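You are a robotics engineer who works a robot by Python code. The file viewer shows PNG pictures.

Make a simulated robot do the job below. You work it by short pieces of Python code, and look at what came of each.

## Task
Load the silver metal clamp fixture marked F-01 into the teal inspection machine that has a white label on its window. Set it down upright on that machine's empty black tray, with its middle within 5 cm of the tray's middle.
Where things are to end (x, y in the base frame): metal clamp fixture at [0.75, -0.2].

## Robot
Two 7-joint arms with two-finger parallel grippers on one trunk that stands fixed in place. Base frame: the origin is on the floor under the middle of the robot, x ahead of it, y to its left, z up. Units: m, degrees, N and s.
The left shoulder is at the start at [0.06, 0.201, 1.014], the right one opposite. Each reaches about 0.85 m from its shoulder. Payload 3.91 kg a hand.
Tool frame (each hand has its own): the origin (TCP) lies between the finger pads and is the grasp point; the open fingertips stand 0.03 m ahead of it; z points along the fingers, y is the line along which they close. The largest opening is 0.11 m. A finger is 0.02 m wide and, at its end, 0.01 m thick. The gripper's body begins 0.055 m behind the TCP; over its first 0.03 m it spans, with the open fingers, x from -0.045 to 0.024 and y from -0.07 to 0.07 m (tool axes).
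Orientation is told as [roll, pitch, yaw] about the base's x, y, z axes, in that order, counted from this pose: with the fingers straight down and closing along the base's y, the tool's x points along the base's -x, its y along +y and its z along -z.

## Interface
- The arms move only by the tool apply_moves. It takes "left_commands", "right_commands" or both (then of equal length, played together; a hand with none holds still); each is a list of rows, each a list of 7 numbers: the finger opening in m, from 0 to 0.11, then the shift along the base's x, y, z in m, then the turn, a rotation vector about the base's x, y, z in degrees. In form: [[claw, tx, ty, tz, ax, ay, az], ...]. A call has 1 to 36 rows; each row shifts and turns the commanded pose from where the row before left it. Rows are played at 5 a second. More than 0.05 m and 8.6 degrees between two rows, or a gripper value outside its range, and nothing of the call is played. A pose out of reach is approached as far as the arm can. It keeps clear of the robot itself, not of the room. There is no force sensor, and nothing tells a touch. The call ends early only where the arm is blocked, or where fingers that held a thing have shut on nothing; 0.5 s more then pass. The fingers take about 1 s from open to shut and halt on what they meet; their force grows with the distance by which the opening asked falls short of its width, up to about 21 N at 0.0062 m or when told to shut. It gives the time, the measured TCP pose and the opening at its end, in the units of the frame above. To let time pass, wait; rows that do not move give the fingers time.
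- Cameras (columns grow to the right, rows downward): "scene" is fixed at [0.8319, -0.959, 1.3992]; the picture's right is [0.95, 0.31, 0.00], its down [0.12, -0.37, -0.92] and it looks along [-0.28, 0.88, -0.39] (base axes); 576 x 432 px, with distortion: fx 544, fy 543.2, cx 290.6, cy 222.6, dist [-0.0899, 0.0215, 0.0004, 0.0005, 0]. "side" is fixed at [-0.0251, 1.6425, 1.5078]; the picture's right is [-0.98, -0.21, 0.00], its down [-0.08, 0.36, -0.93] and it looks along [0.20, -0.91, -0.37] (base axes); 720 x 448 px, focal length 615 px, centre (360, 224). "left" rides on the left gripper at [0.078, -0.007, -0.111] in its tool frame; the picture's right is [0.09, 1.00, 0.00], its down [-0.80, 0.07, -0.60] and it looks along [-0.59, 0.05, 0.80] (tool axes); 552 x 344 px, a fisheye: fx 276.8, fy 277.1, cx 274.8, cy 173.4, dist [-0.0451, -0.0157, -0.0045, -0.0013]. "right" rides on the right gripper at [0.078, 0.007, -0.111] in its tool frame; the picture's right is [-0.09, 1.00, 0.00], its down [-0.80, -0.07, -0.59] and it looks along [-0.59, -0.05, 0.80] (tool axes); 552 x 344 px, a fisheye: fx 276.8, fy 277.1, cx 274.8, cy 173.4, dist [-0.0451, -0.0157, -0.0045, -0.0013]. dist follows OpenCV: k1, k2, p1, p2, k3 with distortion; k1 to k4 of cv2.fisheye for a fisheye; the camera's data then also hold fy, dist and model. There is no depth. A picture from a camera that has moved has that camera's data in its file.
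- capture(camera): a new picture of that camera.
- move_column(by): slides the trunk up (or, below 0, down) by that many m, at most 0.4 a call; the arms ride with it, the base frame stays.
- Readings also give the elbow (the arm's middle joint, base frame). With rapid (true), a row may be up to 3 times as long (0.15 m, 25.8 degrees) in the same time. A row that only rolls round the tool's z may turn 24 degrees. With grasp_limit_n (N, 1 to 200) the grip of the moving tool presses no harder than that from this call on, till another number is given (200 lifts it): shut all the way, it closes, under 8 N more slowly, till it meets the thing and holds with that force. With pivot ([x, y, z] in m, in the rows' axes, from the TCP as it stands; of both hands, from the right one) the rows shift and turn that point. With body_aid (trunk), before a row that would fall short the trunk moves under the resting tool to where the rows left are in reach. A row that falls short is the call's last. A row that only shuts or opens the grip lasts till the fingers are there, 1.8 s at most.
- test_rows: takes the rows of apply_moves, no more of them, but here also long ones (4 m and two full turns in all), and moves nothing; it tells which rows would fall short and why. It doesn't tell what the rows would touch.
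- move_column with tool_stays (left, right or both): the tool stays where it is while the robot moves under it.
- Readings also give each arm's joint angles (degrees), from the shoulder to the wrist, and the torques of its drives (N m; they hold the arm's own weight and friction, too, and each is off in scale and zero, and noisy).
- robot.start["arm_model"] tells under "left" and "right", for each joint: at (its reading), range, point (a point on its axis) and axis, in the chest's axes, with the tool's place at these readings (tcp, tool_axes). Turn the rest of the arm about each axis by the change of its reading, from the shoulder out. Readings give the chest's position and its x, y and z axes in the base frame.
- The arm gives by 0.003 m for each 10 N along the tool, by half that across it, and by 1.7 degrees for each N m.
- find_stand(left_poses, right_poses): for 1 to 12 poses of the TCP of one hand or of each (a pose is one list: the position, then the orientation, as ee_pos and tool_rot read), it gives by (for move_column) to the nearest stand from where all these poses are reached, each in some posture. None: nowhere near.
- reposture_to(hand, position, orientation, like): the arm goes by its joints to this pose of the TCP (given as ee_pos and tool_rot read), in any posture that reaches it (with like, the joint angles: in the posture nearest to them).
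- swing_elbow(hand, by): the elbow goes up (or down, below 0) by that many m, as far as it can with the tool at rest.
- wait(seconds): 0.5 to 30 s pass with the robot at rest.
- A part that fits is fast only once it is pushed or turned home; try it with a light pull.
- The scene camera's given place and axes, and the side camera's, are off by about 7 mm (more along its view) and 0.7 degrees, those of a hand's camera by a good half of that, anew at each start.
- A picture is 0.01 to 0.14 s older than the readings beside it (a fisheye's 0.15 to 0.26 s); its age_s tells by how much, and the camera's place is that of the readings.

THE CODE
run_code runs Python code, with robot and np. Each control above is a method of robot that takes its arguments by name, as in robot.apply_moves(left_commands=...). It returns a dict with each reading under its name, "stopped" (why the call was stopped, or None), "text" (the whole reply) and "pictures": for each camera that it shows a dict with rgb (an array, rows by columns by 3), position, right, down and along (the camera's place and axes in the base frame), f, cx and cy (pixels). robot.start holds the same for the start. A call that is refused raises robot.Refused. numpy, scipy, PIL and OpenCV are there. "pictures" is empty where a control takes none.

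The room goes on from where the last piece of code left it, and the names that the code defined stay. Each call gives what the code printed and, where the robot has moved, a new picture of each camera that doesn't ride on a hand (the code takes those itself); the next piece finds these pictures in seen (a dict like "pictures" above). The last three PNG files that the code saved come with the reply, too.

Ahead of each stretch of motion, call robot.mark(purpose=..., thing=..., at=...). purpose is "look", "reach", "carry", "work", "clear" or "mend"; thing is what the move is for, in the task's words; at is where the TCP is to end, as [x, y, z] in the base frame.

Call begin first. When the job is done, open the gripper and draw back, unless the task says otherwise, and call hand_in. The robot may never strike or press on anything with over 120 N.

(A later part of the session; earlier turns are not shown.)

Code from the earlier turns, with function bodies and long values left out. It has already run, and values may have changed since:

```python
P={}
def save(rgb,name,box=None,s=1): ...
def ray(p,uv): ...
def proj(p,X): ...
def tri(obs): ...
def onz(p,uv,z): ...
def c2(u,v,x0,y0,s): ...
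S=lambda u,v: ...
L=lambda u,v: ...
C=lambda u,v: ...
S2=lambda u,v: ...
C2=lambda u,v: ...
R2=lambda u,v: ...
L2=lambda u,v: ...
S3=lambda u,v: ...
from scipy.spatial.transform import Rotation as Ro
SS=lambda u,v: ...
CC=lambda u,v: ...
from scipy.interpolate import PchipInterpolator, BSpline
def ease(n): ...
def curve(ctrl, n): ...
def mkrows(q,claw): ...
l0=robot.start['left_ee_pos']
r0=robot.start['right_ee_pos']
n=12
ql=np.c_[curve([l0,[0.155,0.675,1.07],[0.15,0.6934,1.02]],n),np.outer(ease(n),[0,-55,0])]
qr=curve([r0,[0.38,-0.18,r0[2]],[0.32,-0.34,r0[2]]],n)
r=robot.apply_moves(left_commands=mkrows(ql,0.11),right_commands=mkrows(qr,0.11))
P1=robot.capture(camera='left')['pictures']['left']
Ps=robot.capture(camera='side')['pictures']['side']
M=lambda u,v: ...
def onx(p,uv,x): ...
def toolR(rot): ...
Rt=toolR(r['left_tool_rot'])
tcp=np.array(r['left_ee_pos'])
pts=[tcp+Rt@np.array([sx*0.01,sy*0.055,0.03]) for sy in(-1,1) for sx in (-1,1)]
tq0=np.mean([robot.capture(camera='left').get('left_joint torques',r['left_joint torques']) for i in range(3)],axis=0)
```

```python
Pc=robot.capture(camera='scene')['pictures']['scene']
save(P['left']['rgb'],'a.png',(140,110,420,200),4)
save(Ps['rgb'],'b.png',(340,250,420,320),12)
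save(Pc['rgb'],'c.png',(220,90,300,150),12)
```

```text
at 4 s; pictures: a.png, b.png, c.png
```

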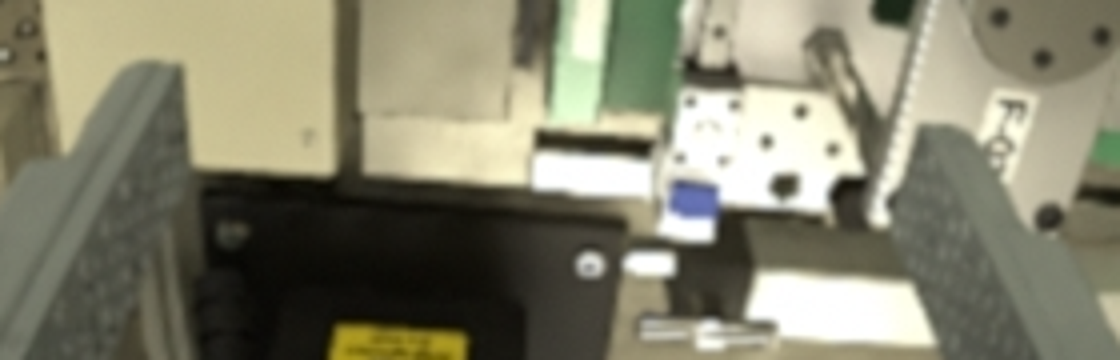

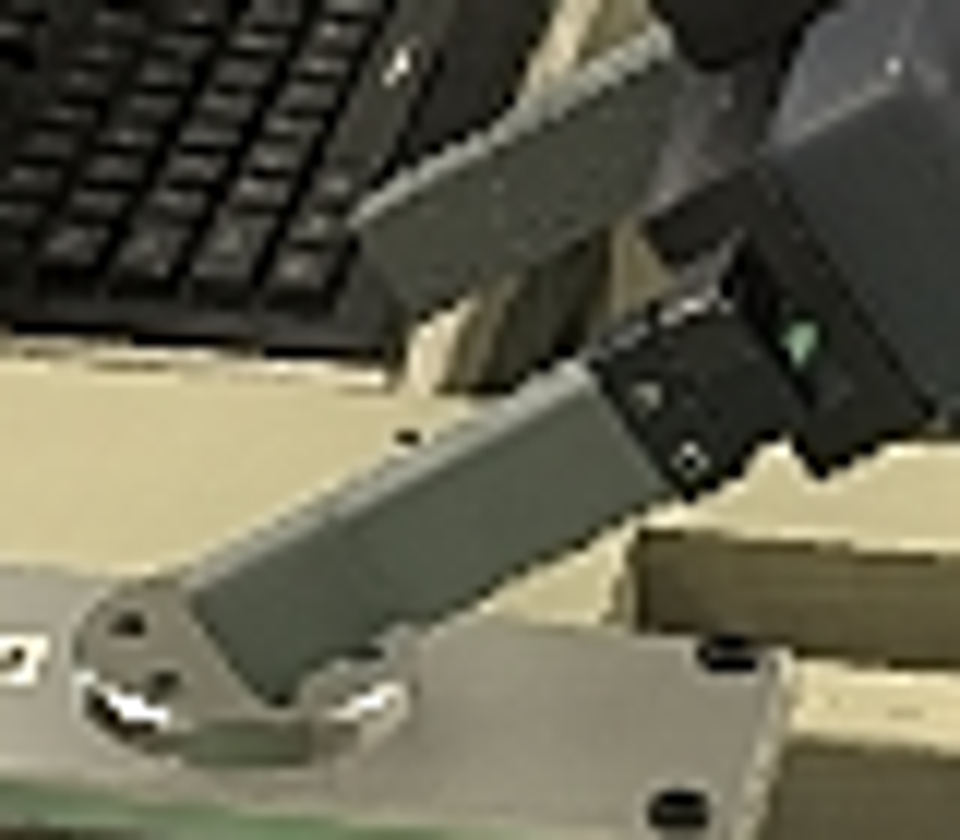

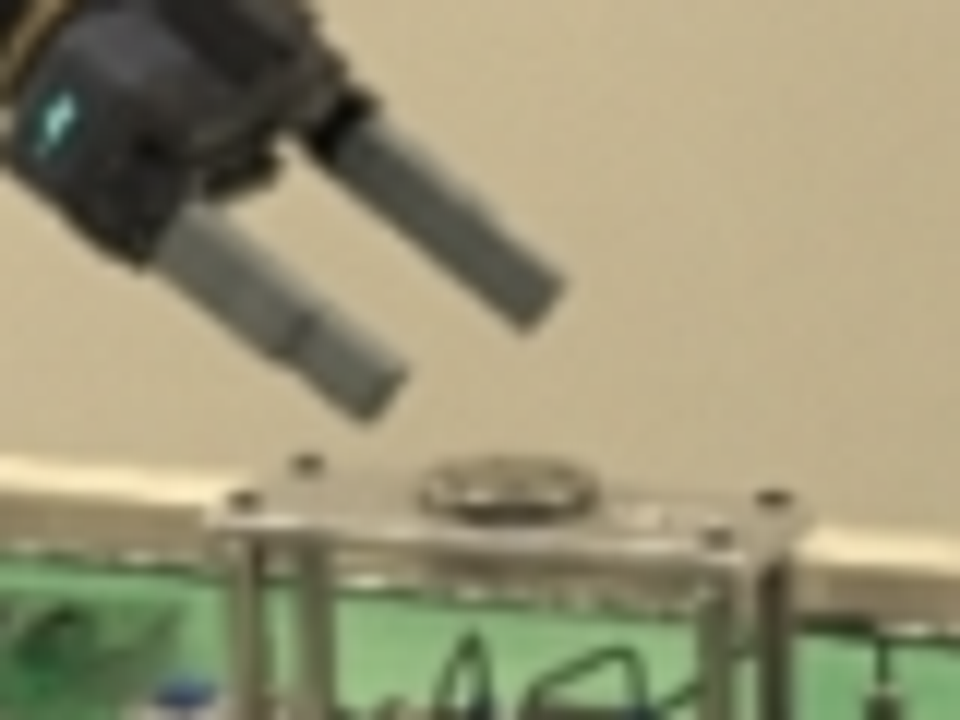

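```python
from scipy.optimize import least_squares
st=robot.start
def tip(rd,h,x,y): return np.array(rd[h+'_ee_pos'])+toolR(rd[h+'_tool_rot'])@np.array([x,y,0.03])
r1=r
L4=lambda u,v:(P['left'],c2(u,v,140,110,4))
S5=lambda u,v:(P['side'],c2(u,v,340,250,12))
C5=lambda u,v:(P['scene'],c2(u,v,220,90,12))
for k in P: P[k]['name']=k
P1['name']='left'
known=[(tip(st,'left',-.01,.065),S2(925,563)),(tip(st,'left',.01,.065),S2(973,565)),
(tip(st,'right',-.01,.065),S2(826,130)),(tip(st,'right',.01,.065),S2(855,130)),
(tip(st,'right',.01,-.065),C(163,220)),(tip(st,'right',-.01,-.065),C(222,226)),
(tip(st,'right',.01,.055),C(320,133)),(tip(st,'right',-.01,.055),C(377,137)),
(tip(st,'right',.01,-.055),R2(345,273)),(tip(st,'right',-.01,-.055),R2(360,329)),(tip(st,'right',.01,.055),R2(733,239)),(tip(st,'right',-.01,.055),R2(730,298)),
(tip(st,'left',.01,-.055),L4(181,65)),(tip(st,'left',-.01,-.055),L4(190,180)),(tip(st,'left',.01,.055),L4(921,127)),(tip(st,'left',-.01,.055),L4(892,235)),
(tip(r1,'left',-.01,-.055),S5(356,228)),(tip(r1,'left',.01,-.055),S5(420,322)),(tip(r1,'left',-.01,.065),S5(190,605)),(tip(r1,'left',.01,.065),S5(270,708)),
(tip(r1,'left',-.01,-.065),C5(400,382)),(tip(r1,'left',.01,-.065),C5(366,426)),(tip(r1,'left',-.01,.055),C5(560,292)),(tip(r1,'left',.01,.055),C5(526,335))]
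free={'s--':[M(474,71),L(536,180),S(704,172),C5(243,497)],'s-+':[M(701,96),L(735,244),S(683,236),C5(307,461)],
's++':[M(604,222),L(563,821),S(296,192),C5(772,496)],'s+-':[M(499,212),S(332,130),C5(716,535)],
'disc':[M(563,188),L(574,542),S(502,168),C5(508,478)],'ca':[M(441,37),L(503,128)],'cb':[M(742,70),L(762,213)],
'b+-':[S(218,253),L(117,797),C(680,326)],'b-+':[S(829,521),L(720,22),C(332,227)],'b--':[S(866,329),C(242,286)],'b++':[S(116,430),C(747,265)],
'foot':[S(908,450),C(218,358)],
'knob+':[R2(626,290),C2(521,267)],'knob-':[R2(157,339),C2(266,646),S2(805,282)],'clip1':[R2(596,305),C2(534,291)],'clip2':[R2(511,311),C2(508,332)],'clip3':[R2(428,318),C2(479,378)],
'bar+far':[C2(843,142),S2(238,330)],'bar-far':[C2(716,695),S2(567,118)]}
cams=['scene','side','left','right']
def adj(p,e):
    R=np.array([p['right'],p['down'],p['along']]);q=dict(p)
    q['position']=np.array(p['position'])+R.T@e[:3]
    R2_=Ro.from_rotvec(e[3:]).as_matrix().T@R
    q['right'],q['down'],q['along']=R2_
    return q
def solve():
    keys=list(free)
    def res(x):
        E=dict(zip(cams,x[:24].reshape(4,6)));X=x[24:].reshape(-1,3);o=[]
        for c in cams:
            s=1 if c in('scene','side') else .6
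            o+=list(E[c]/(np.array([.005,.005,.008,.008,.008,.008])*s))
        for Xk,(p,uv) in known: o+=list((proj(adj(p,E[p['name']]),Xk)[0]-uv)/1.5)
        for k,Xk in zip(keys,X):
            for p,uv in free[k]: o+=list((proj(adj(p,E[p['name']]),Xk)[0]-uv)/0.7)
        return np.array(o)
    x0=np.r_[np.zeros(24),np.concatenate([tri(free[k])[0] for k in keys])]
    s=least_squares(res,x0,loss='soft_l1')
    return dict(zip(cams,s.x[:24].reshape(4,6))),dict(zip(keys,s.x[24:].reshape(-1,3))),s
E,X,s=solve()
for c in cams: print(c,E[c].round(4))
for k in X: print(k,X[k].round(4))
print(np.abs(s.fun[24:]).mean(),s.fun[24:72].round(1))
```

```text
scene [-0.0028  0.0005  0.0004 -0.0058 -0.0057 -0.0075]
side [-0.0025  0.005   0.0051 -0.0001  0.002  -0.0013]
left [-0.0038 -0.0043 -0.0032 -0.0016  0.0018  0.0002]
right [ 0.0044 -0.0034  0.0079  0.003   0.0008  0.0033]
s-- [0.1139 0.6691 0.961 ]
s-+ [0.1136 0.717  0.9612]
s++ [0.252  0.7163 0.9621]
s+- [0.2524 0.669  0.9617]
disc [0.1831 0.6929 0.9669]
ca [0.1057 0.6626 0.9571]
cb [0.1053 0.7237 0.9571]
b+- [0.3106 0.6297 0.8786]
b-+ [0.0561 0.7545 0.8786]
b-- [0.0563 0.6274 0.8775]
b++ [0.311  0.7544 0.8786]
foot [0.0371 0.6341 0.8309]
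knob+ [0.5365 0.0539 0.8619]
knob- [ 0.5367 -0.4422  0.8634]
clip1 [0.5549 0.0288 0.8535]
clip2 [ 0.5544 -0.0449  0.8532]
clip3 [ 0.5543 -0.1195  0.8534]
bar+far [0.7906 0.1407 0.979 ]
bar-far [ 0.791  -0.5238  0.982 ]
0.25647741714291017 [-0.   0.3 -0.8  0.6 -0.2  0.2 -0.2  0.5 -0.2 -0.2 -0.3 -0.3 -0.3 -0.2
 -0.7 -0.1 -0.2 -0.4  0.8 -0.1  0.3 -0.1 -0.5  0.7  0.1  0.3  0.4  0.1
 -0.4 -0.4 -1.  -0.6 -0.3  0.1  0.2  0.7 -0.8 -0.4 -0.7  0.2  0.2 -0.5
 -0.1  0.3  0.2 -0.5  0.   0.2]
at 4 s; pictures: none, as the robot has not moved
```

```python
A={c:adj(P[c],E[c]) for c in cams}
for z in (0.825,0.83,0.835): print(z,onz(A['side'],S(868,655)[1],z),onz(A['side'],S(908,450)[1],z),onz(A['scene'],C(218,358)[1],z))
g=np.array([0.176,0.6928,0.959])
q=curve([r['left_ee_pos'],g],5)
robot.mark(purpose='reach',thing='metal clamp fixture F-01',at=g.tolist())
r=robot.apply_moves(left_commands=mkrows(q,0.11)+[[0,0,0,0,0,0,0]])
print(r['text'])
def snap(side=(260,220,520,420),scene=(180,70,350,210)):
    global Pl,Ps,Pc
    Pl=robot.capture(camera='left')['pictures']['left'];save(Pl['rgb'],'a.png',None,2)
    Ps=robot.capture(camera='side')['pictures']['side'];save(Ps['rgb'],'b.png',side,4)
    Pc=robot.capture(camera='scene')['pictures']['scene'];save(Pc['rgb'],'c.png',scene,4)
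snap()
rg=r
```

```text
0.825 [0.0399 0.7532 0.825 ] [0.0379 0.6255 0.825 ] [0.0276 0.6515 0.825 ]
0.83 [0.0395 0.7597 0.83  ] [0.0375 0.633  0.83  ] [0.0346 0.6375 0.83  ]
0.835 [0.039  0.7663 0.835 ] [0.037  0.6405 0.835 ] [0.0416 0.6234 0.835 ]
time: 6.2
left_ee_pos: [0.1775, 0.6926, 0.9623]
left_tool_rot: [-0.2, -55.0, 0.0]
left_grip_width: 0.064
left_joint angles: [82.6, 25.4, -20.4, 80.1, 67.0, 82.5, -125.7]
left_joint torques: [-0.49, -15.85, -0.42, -4.04, 0.3, 1.19, 0.03]
left_elbow: [0.0786, 0.4412, 1.2532]
right_ee_pos: [0.32, -0.3405, 1.1544]
right_tool_rot: [-0.2, 0.0, -0.1]
right_grip_width: 0.1099
right_joint angles: [-15.8, -8.9, -15.6, 91.6, -22.6, 96.6, -2.3]
right_joint torques: [-1.41, -1.66, 1.69, -6.79, 0.03, 0.19, -0.06]
right_elbow: [0.0074, -0.3291, 1.3227]
left joints allow a turn about the tool's z of: [50.0, -300.0]
trunk travel left (down, up): [-0.458, 0.132]
chest position: [0.0, 0.0011, 1.0142]
chest axes: [[1.0, 0.0, -0.0004], [0.0, 1.0, -0.0012], [0.0004, 0.0012, 1.0]]
at 6 s; pictures: scene, side, a.png, b.png, c.png
```

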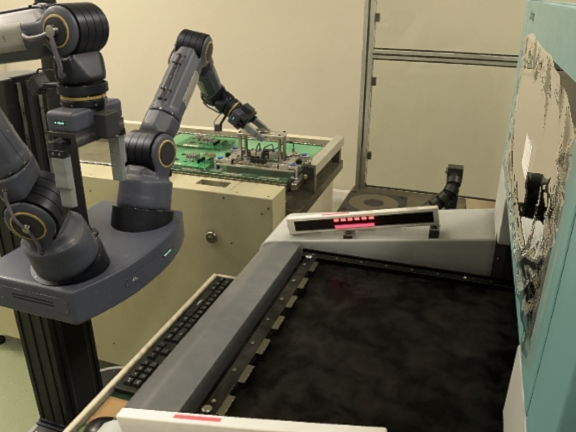

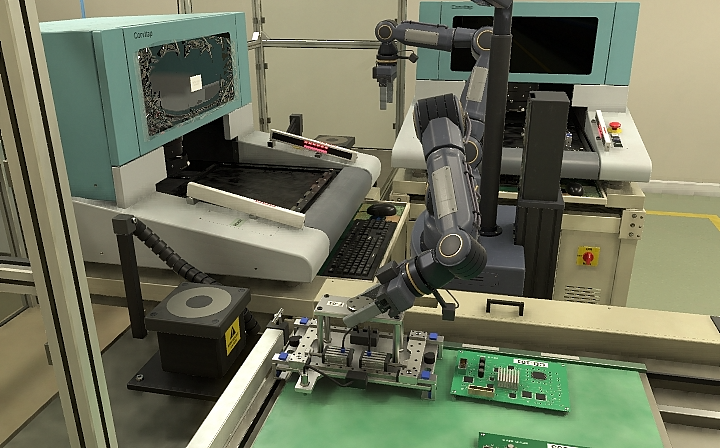

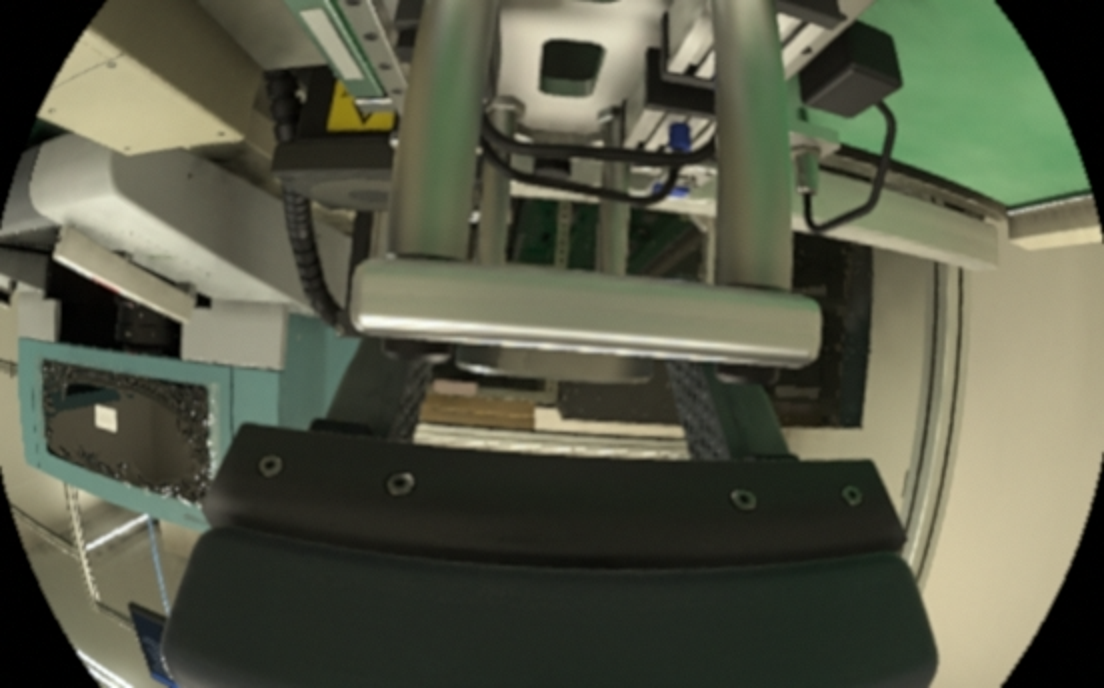

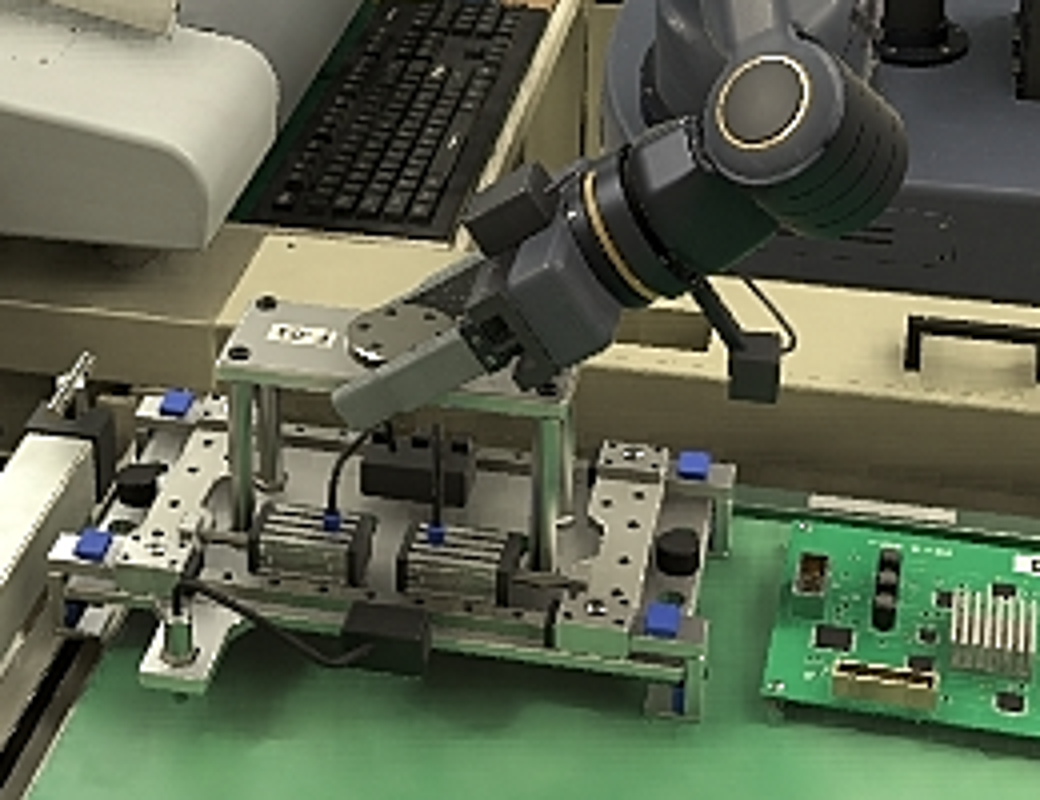

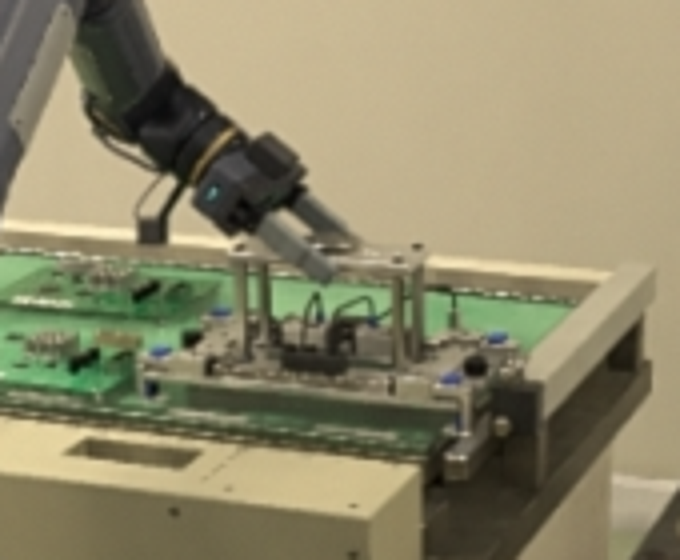

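```python
Pg=Pl
p0=np.array(r['left_ee_pos']);p1=p0+[0,0,0.06]
robot.mark(purpose='carry',thing='metal clamp fixture F-01',at=p1.tolist())
r=robot.apply_moves(left_commands=mkrows(curve([p0,p1],5),0.0))
print(r['text'])
snap(side=(260,200,520,420))
```

```text
time: 7.7
left_ee_pos: [0.1752, 0.6907, 1.016]
left_tool_rot: [-0.1, -54.9, 0.2]
left_grip_width: 0.0
left_joint angles: [82.0, 20.0, -21.0, 78.0, 64.7, 85.6, -119.2]
left_joint torques: [0.58, -15.35, -0.84, -5.03, 0.85, 0.49, 0.0]
left_elbow: [0.0776, 0.4166, 1.2724]
right_ee_pos: [0.32, -0.3407, 1.1541]
right_tool_rot: [-0.2, 0.0, 0.0]
right_grip_width: 0.1099
right_joint angles: [-15.8, -8.9, -15.6, 91.7, -22.6, 96.5, -2.2]
right_joint torques: [-1.17, -1.31, 1.61, -7.06, 0.02, 0.17, -0.05]
right_elbow: [0.0074, -0.3291, 1.3227]
left joints allow a turn about the tool's z of: [50.0, -290.0]
trunk travel left (down, up): [-0.458, 0.132]
chest position: [-0.0001, 0.0007, 1.0142]
chest axes: [[1.0, 0.0, -0.0004], [0.0, 1.0, -0.0008], [0.0004, 0.0008, 1.0]]
stopped in row 5 (left hand): the held thing left the tool; the commanded pose is now the measured one
at 8 s; pictures: scene, side, a.png, b.png, c.png
```

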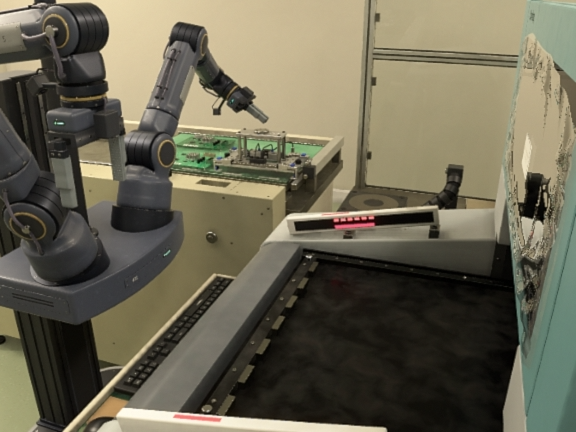

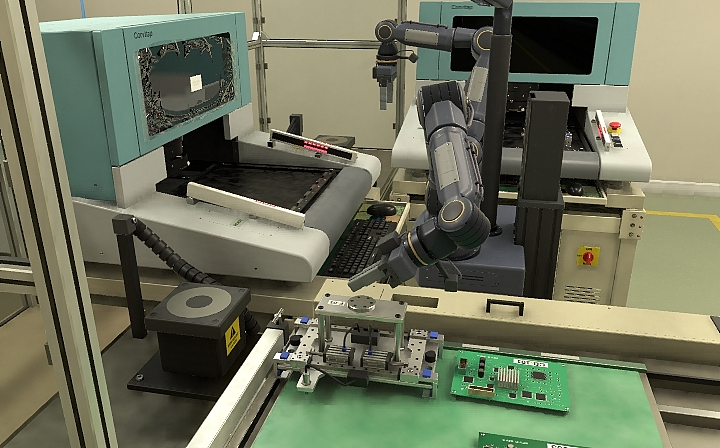

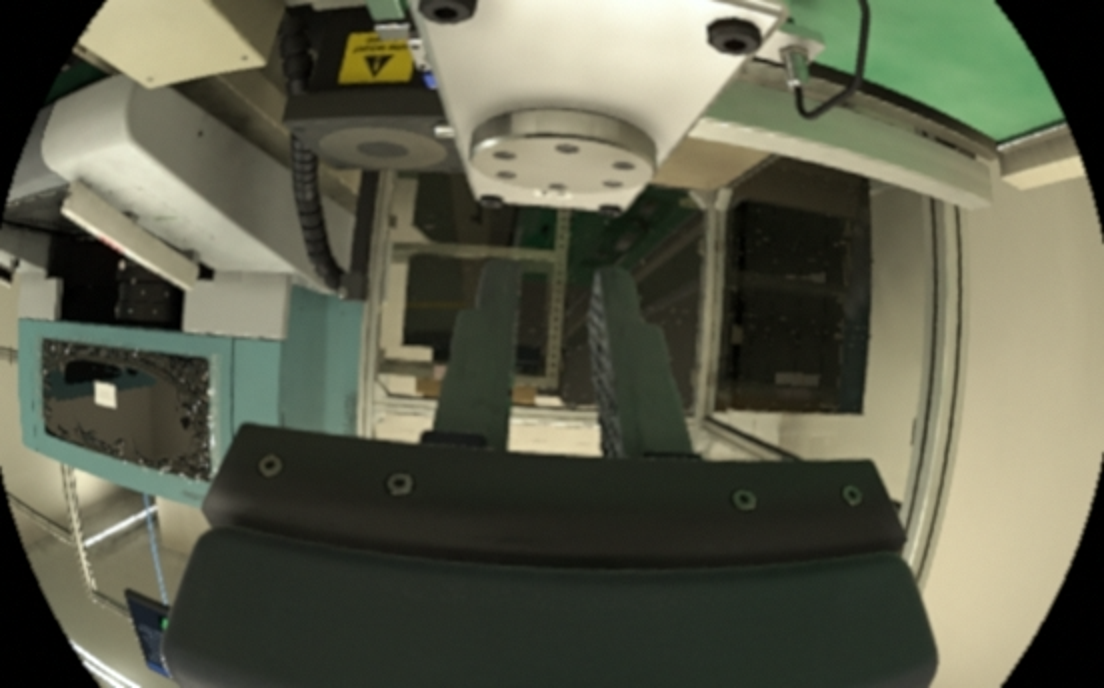

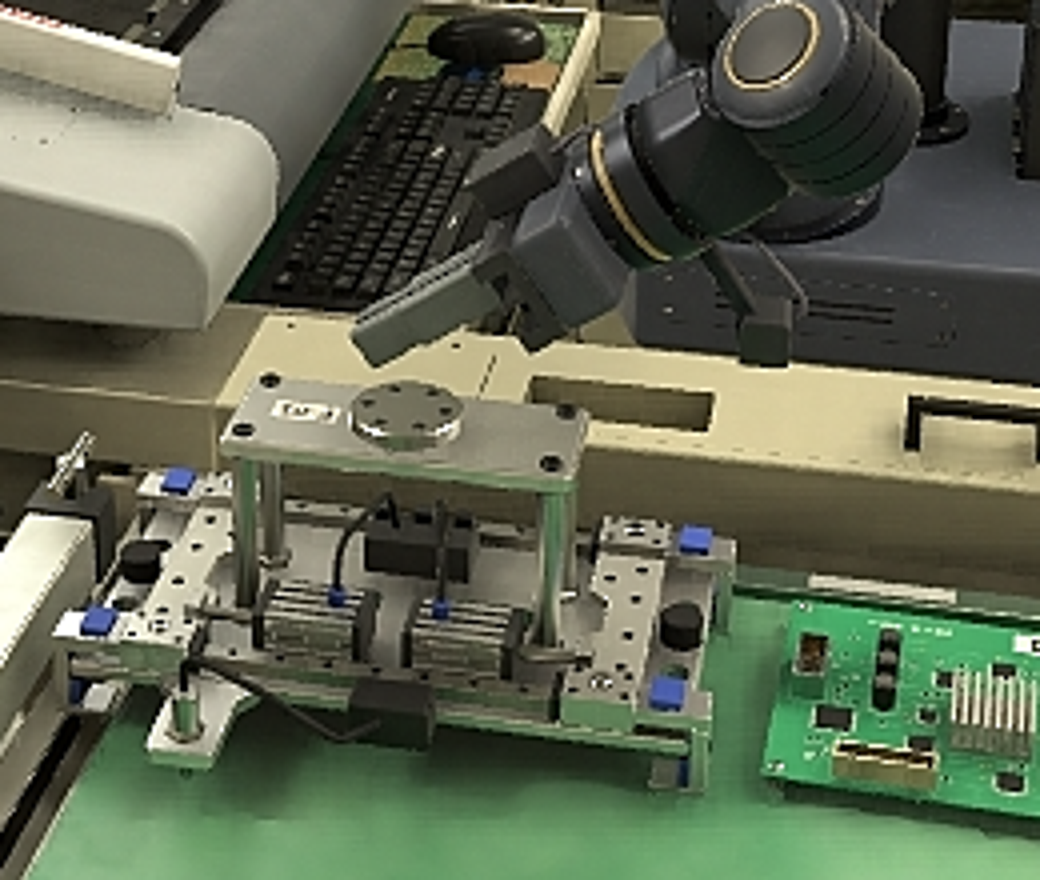

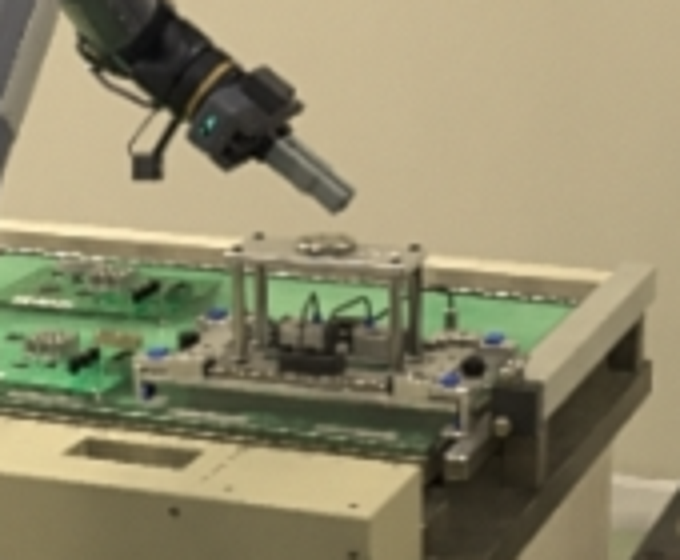

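```python
Pl['name']='left';Pg['name']='left'
Al=adj(Pl,E['left']);Ag=adj(Pg,E['left']);A1=adj(P1,E['left'])
a=lambda o:(adj(o[0],E[o[0]['name']]),o[1])
N=lambda u,v:(Al,c2(u,v,0,0,2));G=lambda u,v:(Ag,c2(u,v,0,0,2))
S6=lambda u,v:(A['side'],c2(u,v,260,200,4));S7=lambda u,v:(A['side'],c2(u,v,260,220,4));C6=lambda u,v:(A['scene'],c2(u,v,180,70,4))
print('--',tri([N(446,11),S6(566,411)]),'\n-+',tri([N(735,43),S6(551,462),C6(259,235)]),'\n++',tri([N(612,212),S6(242,429),C6(414,247)]),'\n+-',tri([N(490,204),S6(269,379)]),'\ndisc',tri([N(563,168),S6(406,408),C6(326,240)]))
print('plate end face',[onx(*G(*uv),0.105) for uv in [(353,298),(822,330),(585,272),(582,352)]])
print('tube',tri([G(610,200),S7(375,425)]),tri([G(600,157),S7(438,425)]))
print('tube on x',onx(*G(610,203),0.2),onx(*G(600,163),0.166))
print('valve',tri([a(S(452,322)),a(L(325,478))]))
print('cover screw',tri([a(S(570,82)),a(L2(318,161))]),tri([a(S(665,122)),a(L2(351,92))]),tri([a(L2(434,289)),a(C(530,519))]))
print('rail -y',tri([a(S(648,323)),a(L(216,190))]),tri([a(L(110,640)),a(C(592,335))]))
print('handle',onz(*a(SS(977,622)),0.85),onz(*a(SS(1043,630)),0.85))
print('front cover',tri([a(R2(688,246)),a(C2(500,240))]))
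R0=Ro.from_euler('xyz',r['left_tool_rot'],degrees=True)
for nm,R1 in dict(a=Ro.from_euler('xyz',[90,0,0],degrees=True),b=Ro.from_euler('y',180,degrees=True)*Ro.from_euler('xyz',[90,0,0],degrees=True)).items():
    rv=(R1*R0.inv()).as_rotvec(degrees=True)
    pts=[r['left_ee_pos'],[0.18,0.615,1.02],[0.18,0.615,0.958],[0.18,0.69,0.958],[0.18,0.69,1.14],[0.5,0.35,1.14],[0.72,-0.15,1.14],[0.75,-0.2,1.05],[0.75,-0.2,0.975],[0.66,-0.2,0.975],[0.55,-0.1,1.1]]
    rots=[rv,[0,0,0],[0,0,0],[0,0,0],[0,0,-55],[0,0,-35],[0,0,0],[0,0,0],[0,0,0],[0,0,0]]
    rows=[[0.035,*(np.array(pts[i+1])-np.array(pts[i])).tolist(),*map(float,rots[i])] for i in range(len(rots))]
    print(nm,rv,robot.test_rows(left_commands=rows)['text'])
```

```text
-- (array([0.1139, 0.6629, 0.9613]), [[1.0, -1.8], [-0.2, -0.4]]) 
-+ (array([0.1131, 0.7102, 0.9614]), [[0.4, -1.9], [-0.1, -0.3], [0.1, -0.1]]) 
++ (array([0.2514, 0.7118, 0.9618]), [[0.1, -0.7], [0.1, -0.2], [0.1, -0.1]]) 
+- (array([0.2524, 0.6636, 0.9622]), [[0.5, -0.9], [-0.1, -0.5]]) 
disc (array([0.1824, 0.6873, 0.9674]), [[0.4, -0.1], [-0.1, -0.2], [-0.0, 0.1]])
plate end face [array([0.105, 0.66 , 0.955]), array([0.105 , 0.7228, 0.9543]), array([0.105 , 0.6889, 0.9499]), array([0.105 , 0.6892, 0.9597])]
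tube (array([0.1927, 0.7025, 0.9209]), [[-3.0, 4.5], [0.3, 1.8]]) (array([0.1648, 0.6949, 0.9187]), [[-4.9, 7.7], [0.6, 2.4]])
tube on x [0.2    0.7052 0.9171] [0.166  0.6973 0.9156]
valve (array([0.2073, 0.6663, 0.8836]), [[0.4, 0.2], [-0.0, 0.7]])
cover screw (array([0.2133, 0.4072, 0.8537]), [[0.0, 0.0], [0.0, 0.1]]) (array([0.1649, 0.4331, 0.8522]), [[0.1, 0.0], [0.0, 0.2]]) (array([0.3036, 0.4778, 0.8317]), [[-5.3, -12.4], [6.3, -3.0]])
rail -y (array([0.1395, 0.6297, 0.8705]), [[-0.1, -0.0], [0.0, -0.0]]) (array([0.2649, 0.6216, 0.8714]), [[0.2, 0.5], [-0.2, 0.1]])
handle [-0.0451  0.4593  0.85  ] [-0.1133  0.4615  0.85  ]
front cover (array([0.5006, 0.1065, 0.8581]), [[-0.2, -0.3], [0.2, -0.2]])
a [82.4156482  42.91953293 42.70656088] every row is in reach
b [-48.80270086 -94.18645167  94.18005437] left hand would fall short: row 1, 2, 3, 4, 5, 6, 7, 8, 9, 10 (row 1: joint 5 at its end (1 is at the shoulder); short by 0.018 m and 33.0 degrees; another posture of the arm reaches the last pose; with body_aid the robot looks for a place from which the rows are in reach)
at 8 s; pictures: scene, side
```

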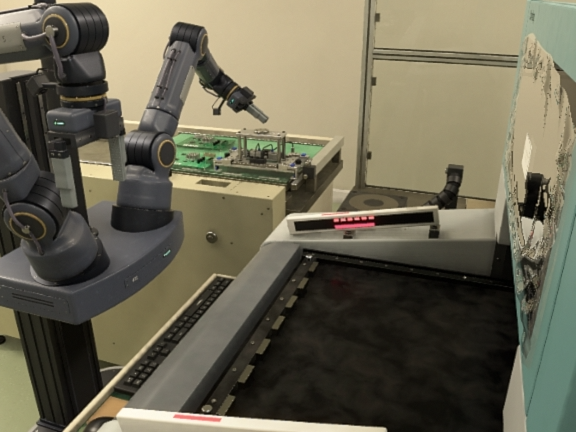

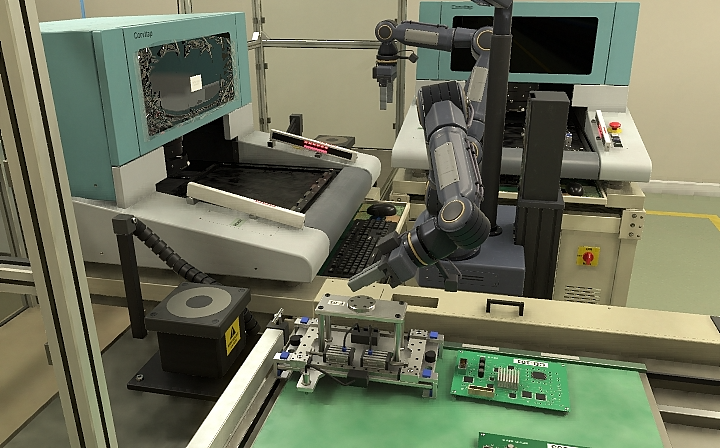

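```python
def boxpts(lo,hi,n=5): return np.array(np.meshgrid(*[np.linspace(l,h,n) for l,h in zip(lo,hi)])).reshape(3,-1).T
hand=np.vstack([boxpts([-.01,-.033,-.055],[.01,.033,.03]),boxpts([-.045,-.07,-.11],[.024,.07,-.055]),boxpts([.055,-.03,-.135],[.1,.016,-.09]),boxpts([-.055,-.055,-.26],[.055,.055,-.11])])
obs=[([.104,.655,.87],[.262,.72,.968]),([.03,.615,.83],[.335,.77,.885]),([-.5,.39,0],[.31,.49,.855]),([-.12,.45,.85],[-.04,.47,.885])]
def clear(p,R):
    W=p+hand@(R.as_matrix()@np.diag([-1,1,-1])).T
    return [round(float(np.linalg.norm(np.maximum(np.maximum(np.array(lo)-W,W-np.array(hi)),0),axis=1).min()),3) for lo,hi in obs]
R1=Ro.from_euler('xyz',[90,0,0],degrees=True)
rv=(R1*R0.inv()).as_rotvec(degrees=True);n=19
pre=[0.1826,0.612,0.9585]
q=np.c_[curve([r['left_ee_pos'],[0.18,0.61,1.02],pre],n),np.outer(ease(n),rv)]
for k in q: print(k[:3].round(3),clear(k[:3],Ro.from_rotvec(k[3:],degrees=True)*R0))
rows=mkrows(q,0.038)
print(max(np.linalg.norm(x[4:]) for x in rows),robot.test_rows(left_commands=rows)['text'])
```

```text
[0.175 0.691 1.016] [0.023, 0.101, 0.215, 0.231]
[0.175 0.69  1.016] [0.022, 0.101, 0.214, 0.23]
[0.175 0.687 1.016] [0.021, 0.103, 0.212, 0.227]
[0.176 0.683 1.016] [0.019, 0.102, 0.207, 0.223]
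[0.176 0.678 1.016] [0.017, 0.099, 0.2, 0.217]
[0.176 0.671 1.016] [0.015, 0.096, 0.191, 0.21]
[0.177 0.664 1.015] [0.014, 0.093, 0.181, 0.202]
[0.177 0.656 1.014] [0.013, 0.089, 0.17, 0.192]
[0.178 0.648 1.012] [0.011, 0.085, 0.158, 0.183]
[0.179 0.639 1.009] [0.01, 0.08, 0.145, 0.173]
[0.179 0.632 1.004] [0.011, 0.075, 0.132, 0.164]
[0.18  0.625 0.999] [0.013, 0.069, 0.118, 0.155]
[0.181 0.62  0.992] [0.012, 0.063, 0.105, 0.147]
[0.181 0.616 0.985] [0.011, 0.058, 0.091, 0.141]
[0.182 0.614 0.978] [0.011, 0.053, 0.076, 0.136]
[0.182 0.613 0.971] [0.012, 0.048, 0.063, 0.133]
[0.182 0.612 0.966] [0.013, 0.045, 0.051, 0.131]
[0.182 0.612 0.962] [0.013, 0.042, 0.042, 0.13]
[0.183 0.612 0.959] [0.013, 0.041, 0.037, 0.13]
[0.183 0.612 0.958] [0.013, 0.04, 0.036, 0.13]
8.066153934758562 every row is in reach
at 8 s; pictures: scene, side
```

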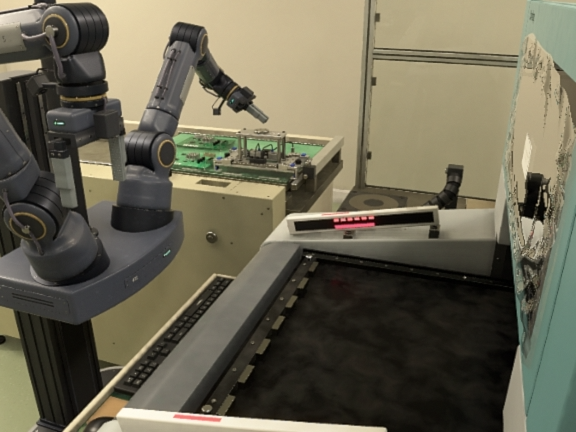

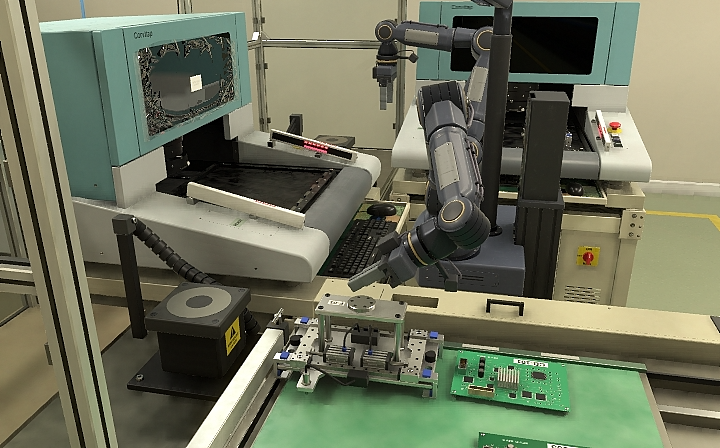

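```python
pre=[0.1826,0.607,0.9585]
q=np.c_[curve([r['left_ee_pos'],[0.18,0.595,1.04],pre],n),np.outer(ease(n),rv)]
print(np.min([clear(k[:3],Ro.from_rotvec(k[3:],degrees=True)*R0) for k in q],axis=0))
robot.mark(purpose='mend',thing='metal clamp fixture F-01',at=pre)
r=robot.apply_moves(left_commands=mkrows(q,0.038))
print(r['text'])
snap(side=(260,200,520,420))
```

```text
[0.018 0.04  0.034 0.13 ]
time: 12.8
left_ee_pos: [0.1814, 0.6071, 0.9588]
left_tool_rot: [90.1, 0.0, -0.3]
left_grip_width: 0.0379
left_joint angles: [-69.8, -39.8, -119.9, 136.8, 13.9, -104.7, -130.5]
left_joint torques: [-0.46, 11.34, 3.38, -0.49, -0.76, -0.86, 0.01]
left_elbow: [-0.0153, 0.4808, 1.1895]
right_ee_pos: [0.3201, -0.3411, 1.1542]
right_tool_rot: [-0.2, 0.0, -0.1]
right_grip_width: 0.1099
right_joint angles: [-15.8, -8.9, -15.6, 91.7, -22.6, 96.5, -2.3]
right_joint torques: [-1.55, -1.37, 1.6, -6.79, 0.01, 0.22, 0.0]
right_elbow: [0.0074, -0.3291, 1.3227]
left joints allow a turn about the tool's z of: [60.0, -350.0]
trunk travel left (down, up): [-0.458, 0.132]
chest position: [0.0, 0.0005, 1.0144]
chest axes: [[1.0, -0.0001, -0.0005], [0.0001, 1.0, -0.0006], [0.0005, 0.0006, 1.0]]
at 13 s; pictures: scene, side, a.png, b.png, c.png
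```

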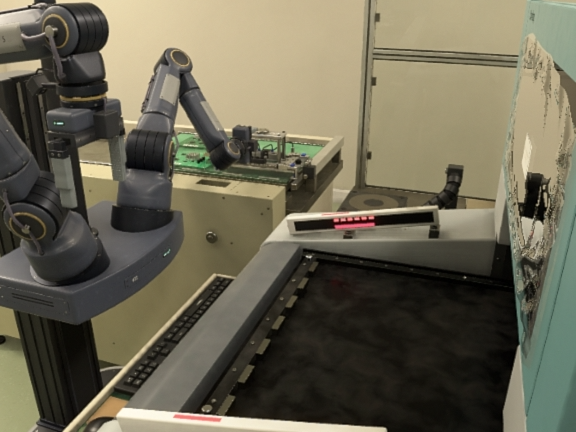

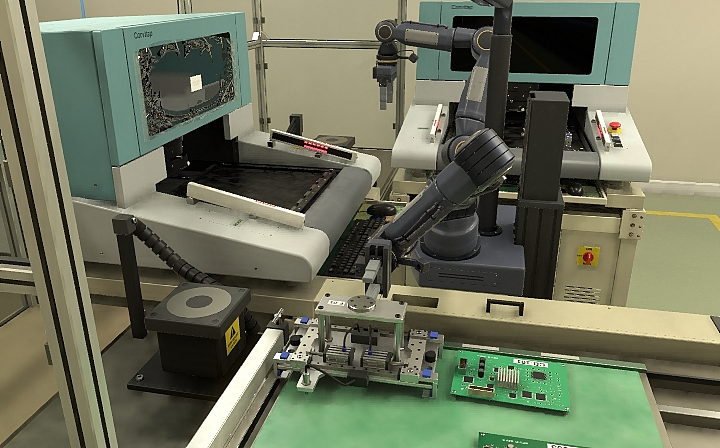

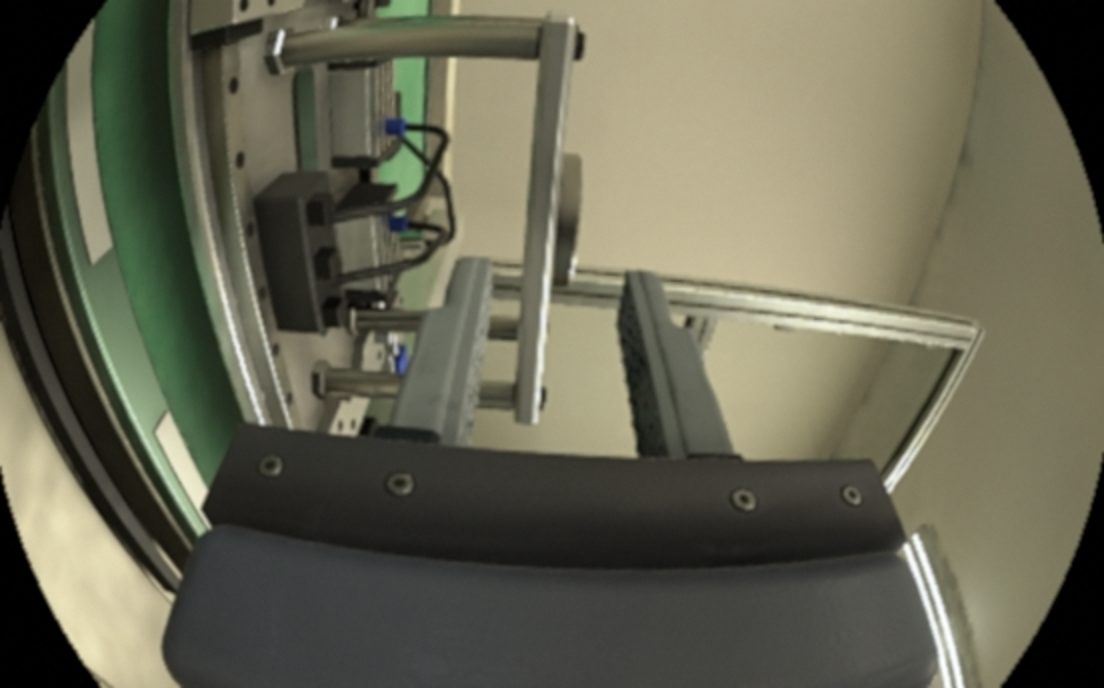

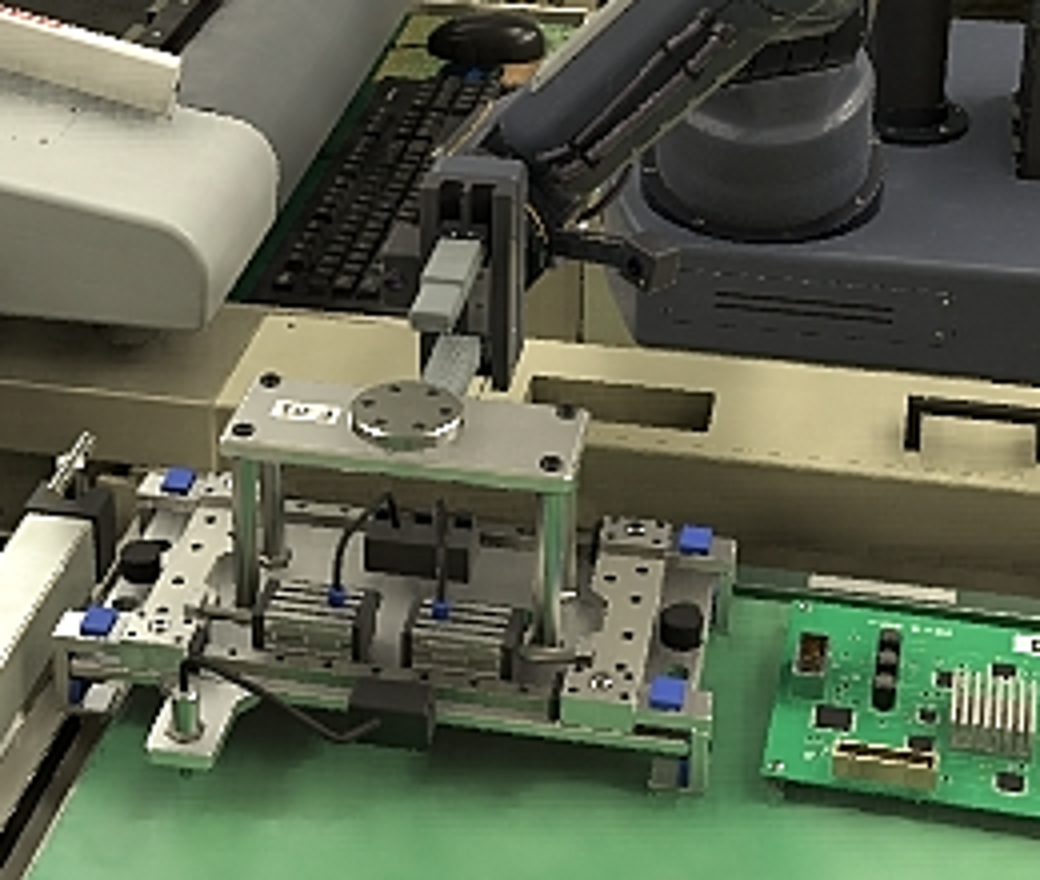

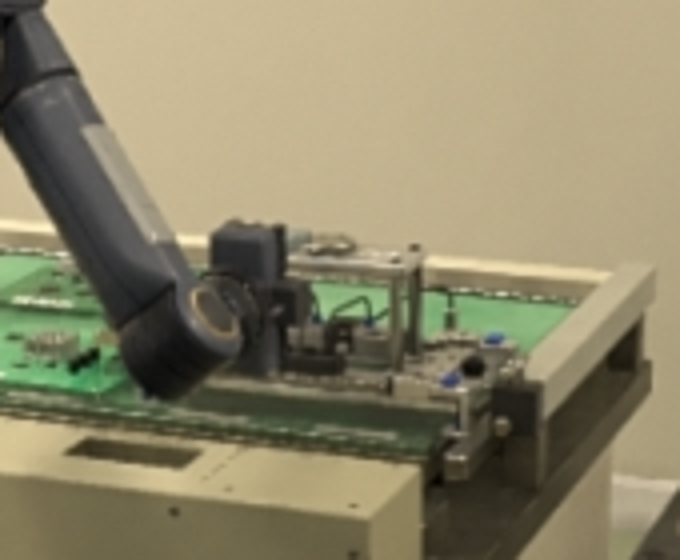

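```python
Ah=adj(Pl,E['left']);H=lambda u,v:(Ah,c2(u,v,0,0,2))
def ony(p,uv,y):
    o,d=ray(p,uv);return (o+d*(y-o[1])/d[1]).round(4)
print('plate edge',[ony(*H(*uv),0.655) for uv in [(542,22),(575,24),(516,421),(538,422)]],'disc',ony(*H(581,155),0.687),ony(*H(572,283),0.675),'tube',ony(*H(456,225),0.70))
g=np.array([0.1826,0.692,0.9585])
ctrl=[[*g[:2],g[2]+0.04,0,0,0],[0.19,0.69,1.14,0,0,0],[0.42,0.52,1.15,0,0,-35],[0.62,0.15,1.15,0,0,-72],[0.72,-0.13,1.15,0,0,-90],[0.75,-0.2,1.08,0,0,-90],[0.75,-0.2,1.02,0,0,-90]]
q=curve(ctrl,28)
rows=[[0.038,*(g-np.array(r['left_ee_pos'])).tolist(),0,0,0],[0,0,0,0.04,0,0,0]]+mkrows(q,0)+[[0,0,0,-0.05,0,0,0],[0.038,-0.09,0,0,0,0,0],[0.038,-0.1,0.1,0.12,0,0,0]]
print(q.round(3)[::2]);print(robot.test_rows(left_commands=rows)['text'])
```

```text
plate edge [array([0.1065, 0.655 , 0.9458]), array([0.1062, 0.655 , 0.9548]), array([0.2547, 0.655 , 0.9476]), array([0.2545, 0.655 , 0.9564])] disc [0.1554 0.687  0.9634] [0.2015 0.675  0.9647] tube [0.1926 0.7    0.9177]
[[ 1.8300e-01  6.9200e-01  9.9800e-01  0.0000e+00  0.0000e+00  0.0000e+00]
 [ 1.8400e-01  6.9100e-01  1.0170e+00  0.0000e+00  0.0000e+00 -7.6000e-02]
 [ 1.9500e-01  6.8500e-01  1.0650e+00  0.0000e+00  0.0000e+00 -1.2980e+00]
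 [ 2.3500e-01  6.5600e-01  1.1230e+00  0.0000e+00  0.0000e+00 -7.0700e+00]
 [ 3.1300e-01  5.9900e-01  1.1450e+00  0.0000e+00  0.0000e+00 -1.8681e+01]
 [ 3.9600e-01  5.1900e-01  1.1480e+00  0.0000e+00  0.0000e+00 -3.1917e+01]
 [ 4.7100e-01  4.1800e-01  1.1500e+00  0.0000e+00  0.0000e+00 -4.4737e+01]
 [ 5.3700e-01  3.0300e-01  1.1500e+00  0.0000e+00  0.0000e+00 -5.6664e+01]
 [ 5.9600e-01  1.8500e-01  1.1500e+00  0.0000e+00  0.0000e+00 -6.7588e+01]
 [ 6.4700e-01  6.9000e-02  1.1500e+00  0.0000e+00  0.0000e+00 -7.6925e+01]
 [ 6.8800e-01 -3.9000e-02  1.1490e+00  0.0000e+00  0.0000e+00 -8.4096e+01]
 [ 7.2200e-01 -1.3200e-01  1.1340e+00  0.0000e+00  0.0000e+00 -8.9064e+01]
 [ 7.4400e-01 -1.8600e-01  1.0860e+00  0.0000e+00  0.0000e+00 -9.0000e+01]
 [ 7.5000e-01 -1.9900e-01  1.0380e+00  0.0000e+00  0.0000e+00 -9.0000e+01]
 [ 7.5000e-01 -2.0000e-01  1.0200e+00  0.0000e+00  0.0000e+00 -9.0000e+01]]
every row is in reach
at 13 s; pictures: scene, side
```

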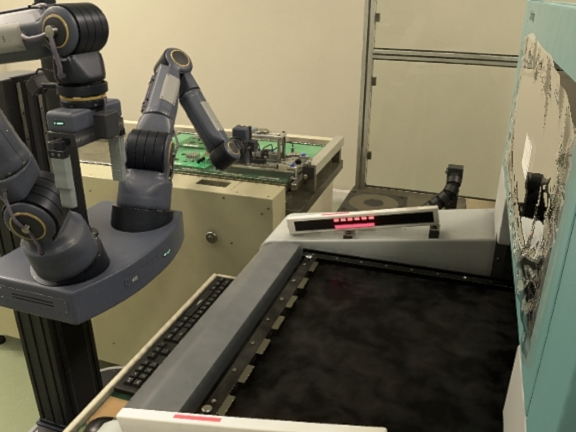

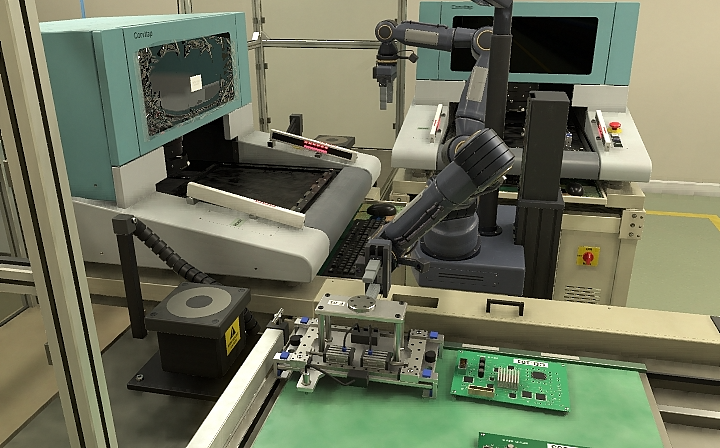

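```python
g=np.array([0.182,0.692,0.957])
robot.mark(purpose='reach',thing='metal clamp fixture F-01',at=g.tolist())
r=robot.apply_moves(left_commands=mkrows(curve([r['left_ee_pos'],g],7),0.038))
print(r['left_ee_pos'],r['stopped'])
if not r['stopped']:
    r=robot.apply_moves(left_commands=[[0,0,0,0,0,0,0]])
print(r['text'])
snap(side=(260,200,520,420));rg=r
```

```text
[0.1836, 0.6911, 0.9568] None
time: 15.4
left_ee_pos: [0.1845, 0.6913, 0.9575]
left_tool_rot: [90.0, -0.3, -0.2]
left_grip_width: 0.018
left_joint angles: [-66.8, -39.6, -121.1, 122.2, 10.9, -88.2, -131.5]
left_joint torques: [-0.25, 12.95, 3.91, -1.49, -0.97, -1.06, -0.13]
left_elbow: [-0.0245, 0.48, 1.1908]
right_ee_pos: [0.3201, -0.3407, 1.1543]
right_tool_rot: [-0.2, 0.0, -0.1]
right_grip_width: 0.1099
right_joint angles: [-15.8, -8.9, -15.6, 91.7, -22.6, 96.5, -2.3]
right_joint torques: [-1.56, -1.33, 1.98, -6.71, 0.06, 0.12, -0.04]
right_elbow: [0.0074, -0.3291, 1.3227]
left joints allow a turn about the tool's z of: [50.0, -350.0]
trunk travel left (down, up): [-0.458, 0.132]
chest position: [0.0, 0.0008, 1.0144]
chest axes: [[1.0, 0.0, -0.0005], [0.0, 1.0, -0.0009], [0.0005, 0.0009, 1.0]]
at 15 s; pictures: scene, side, a.png, b.png, c.png
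```

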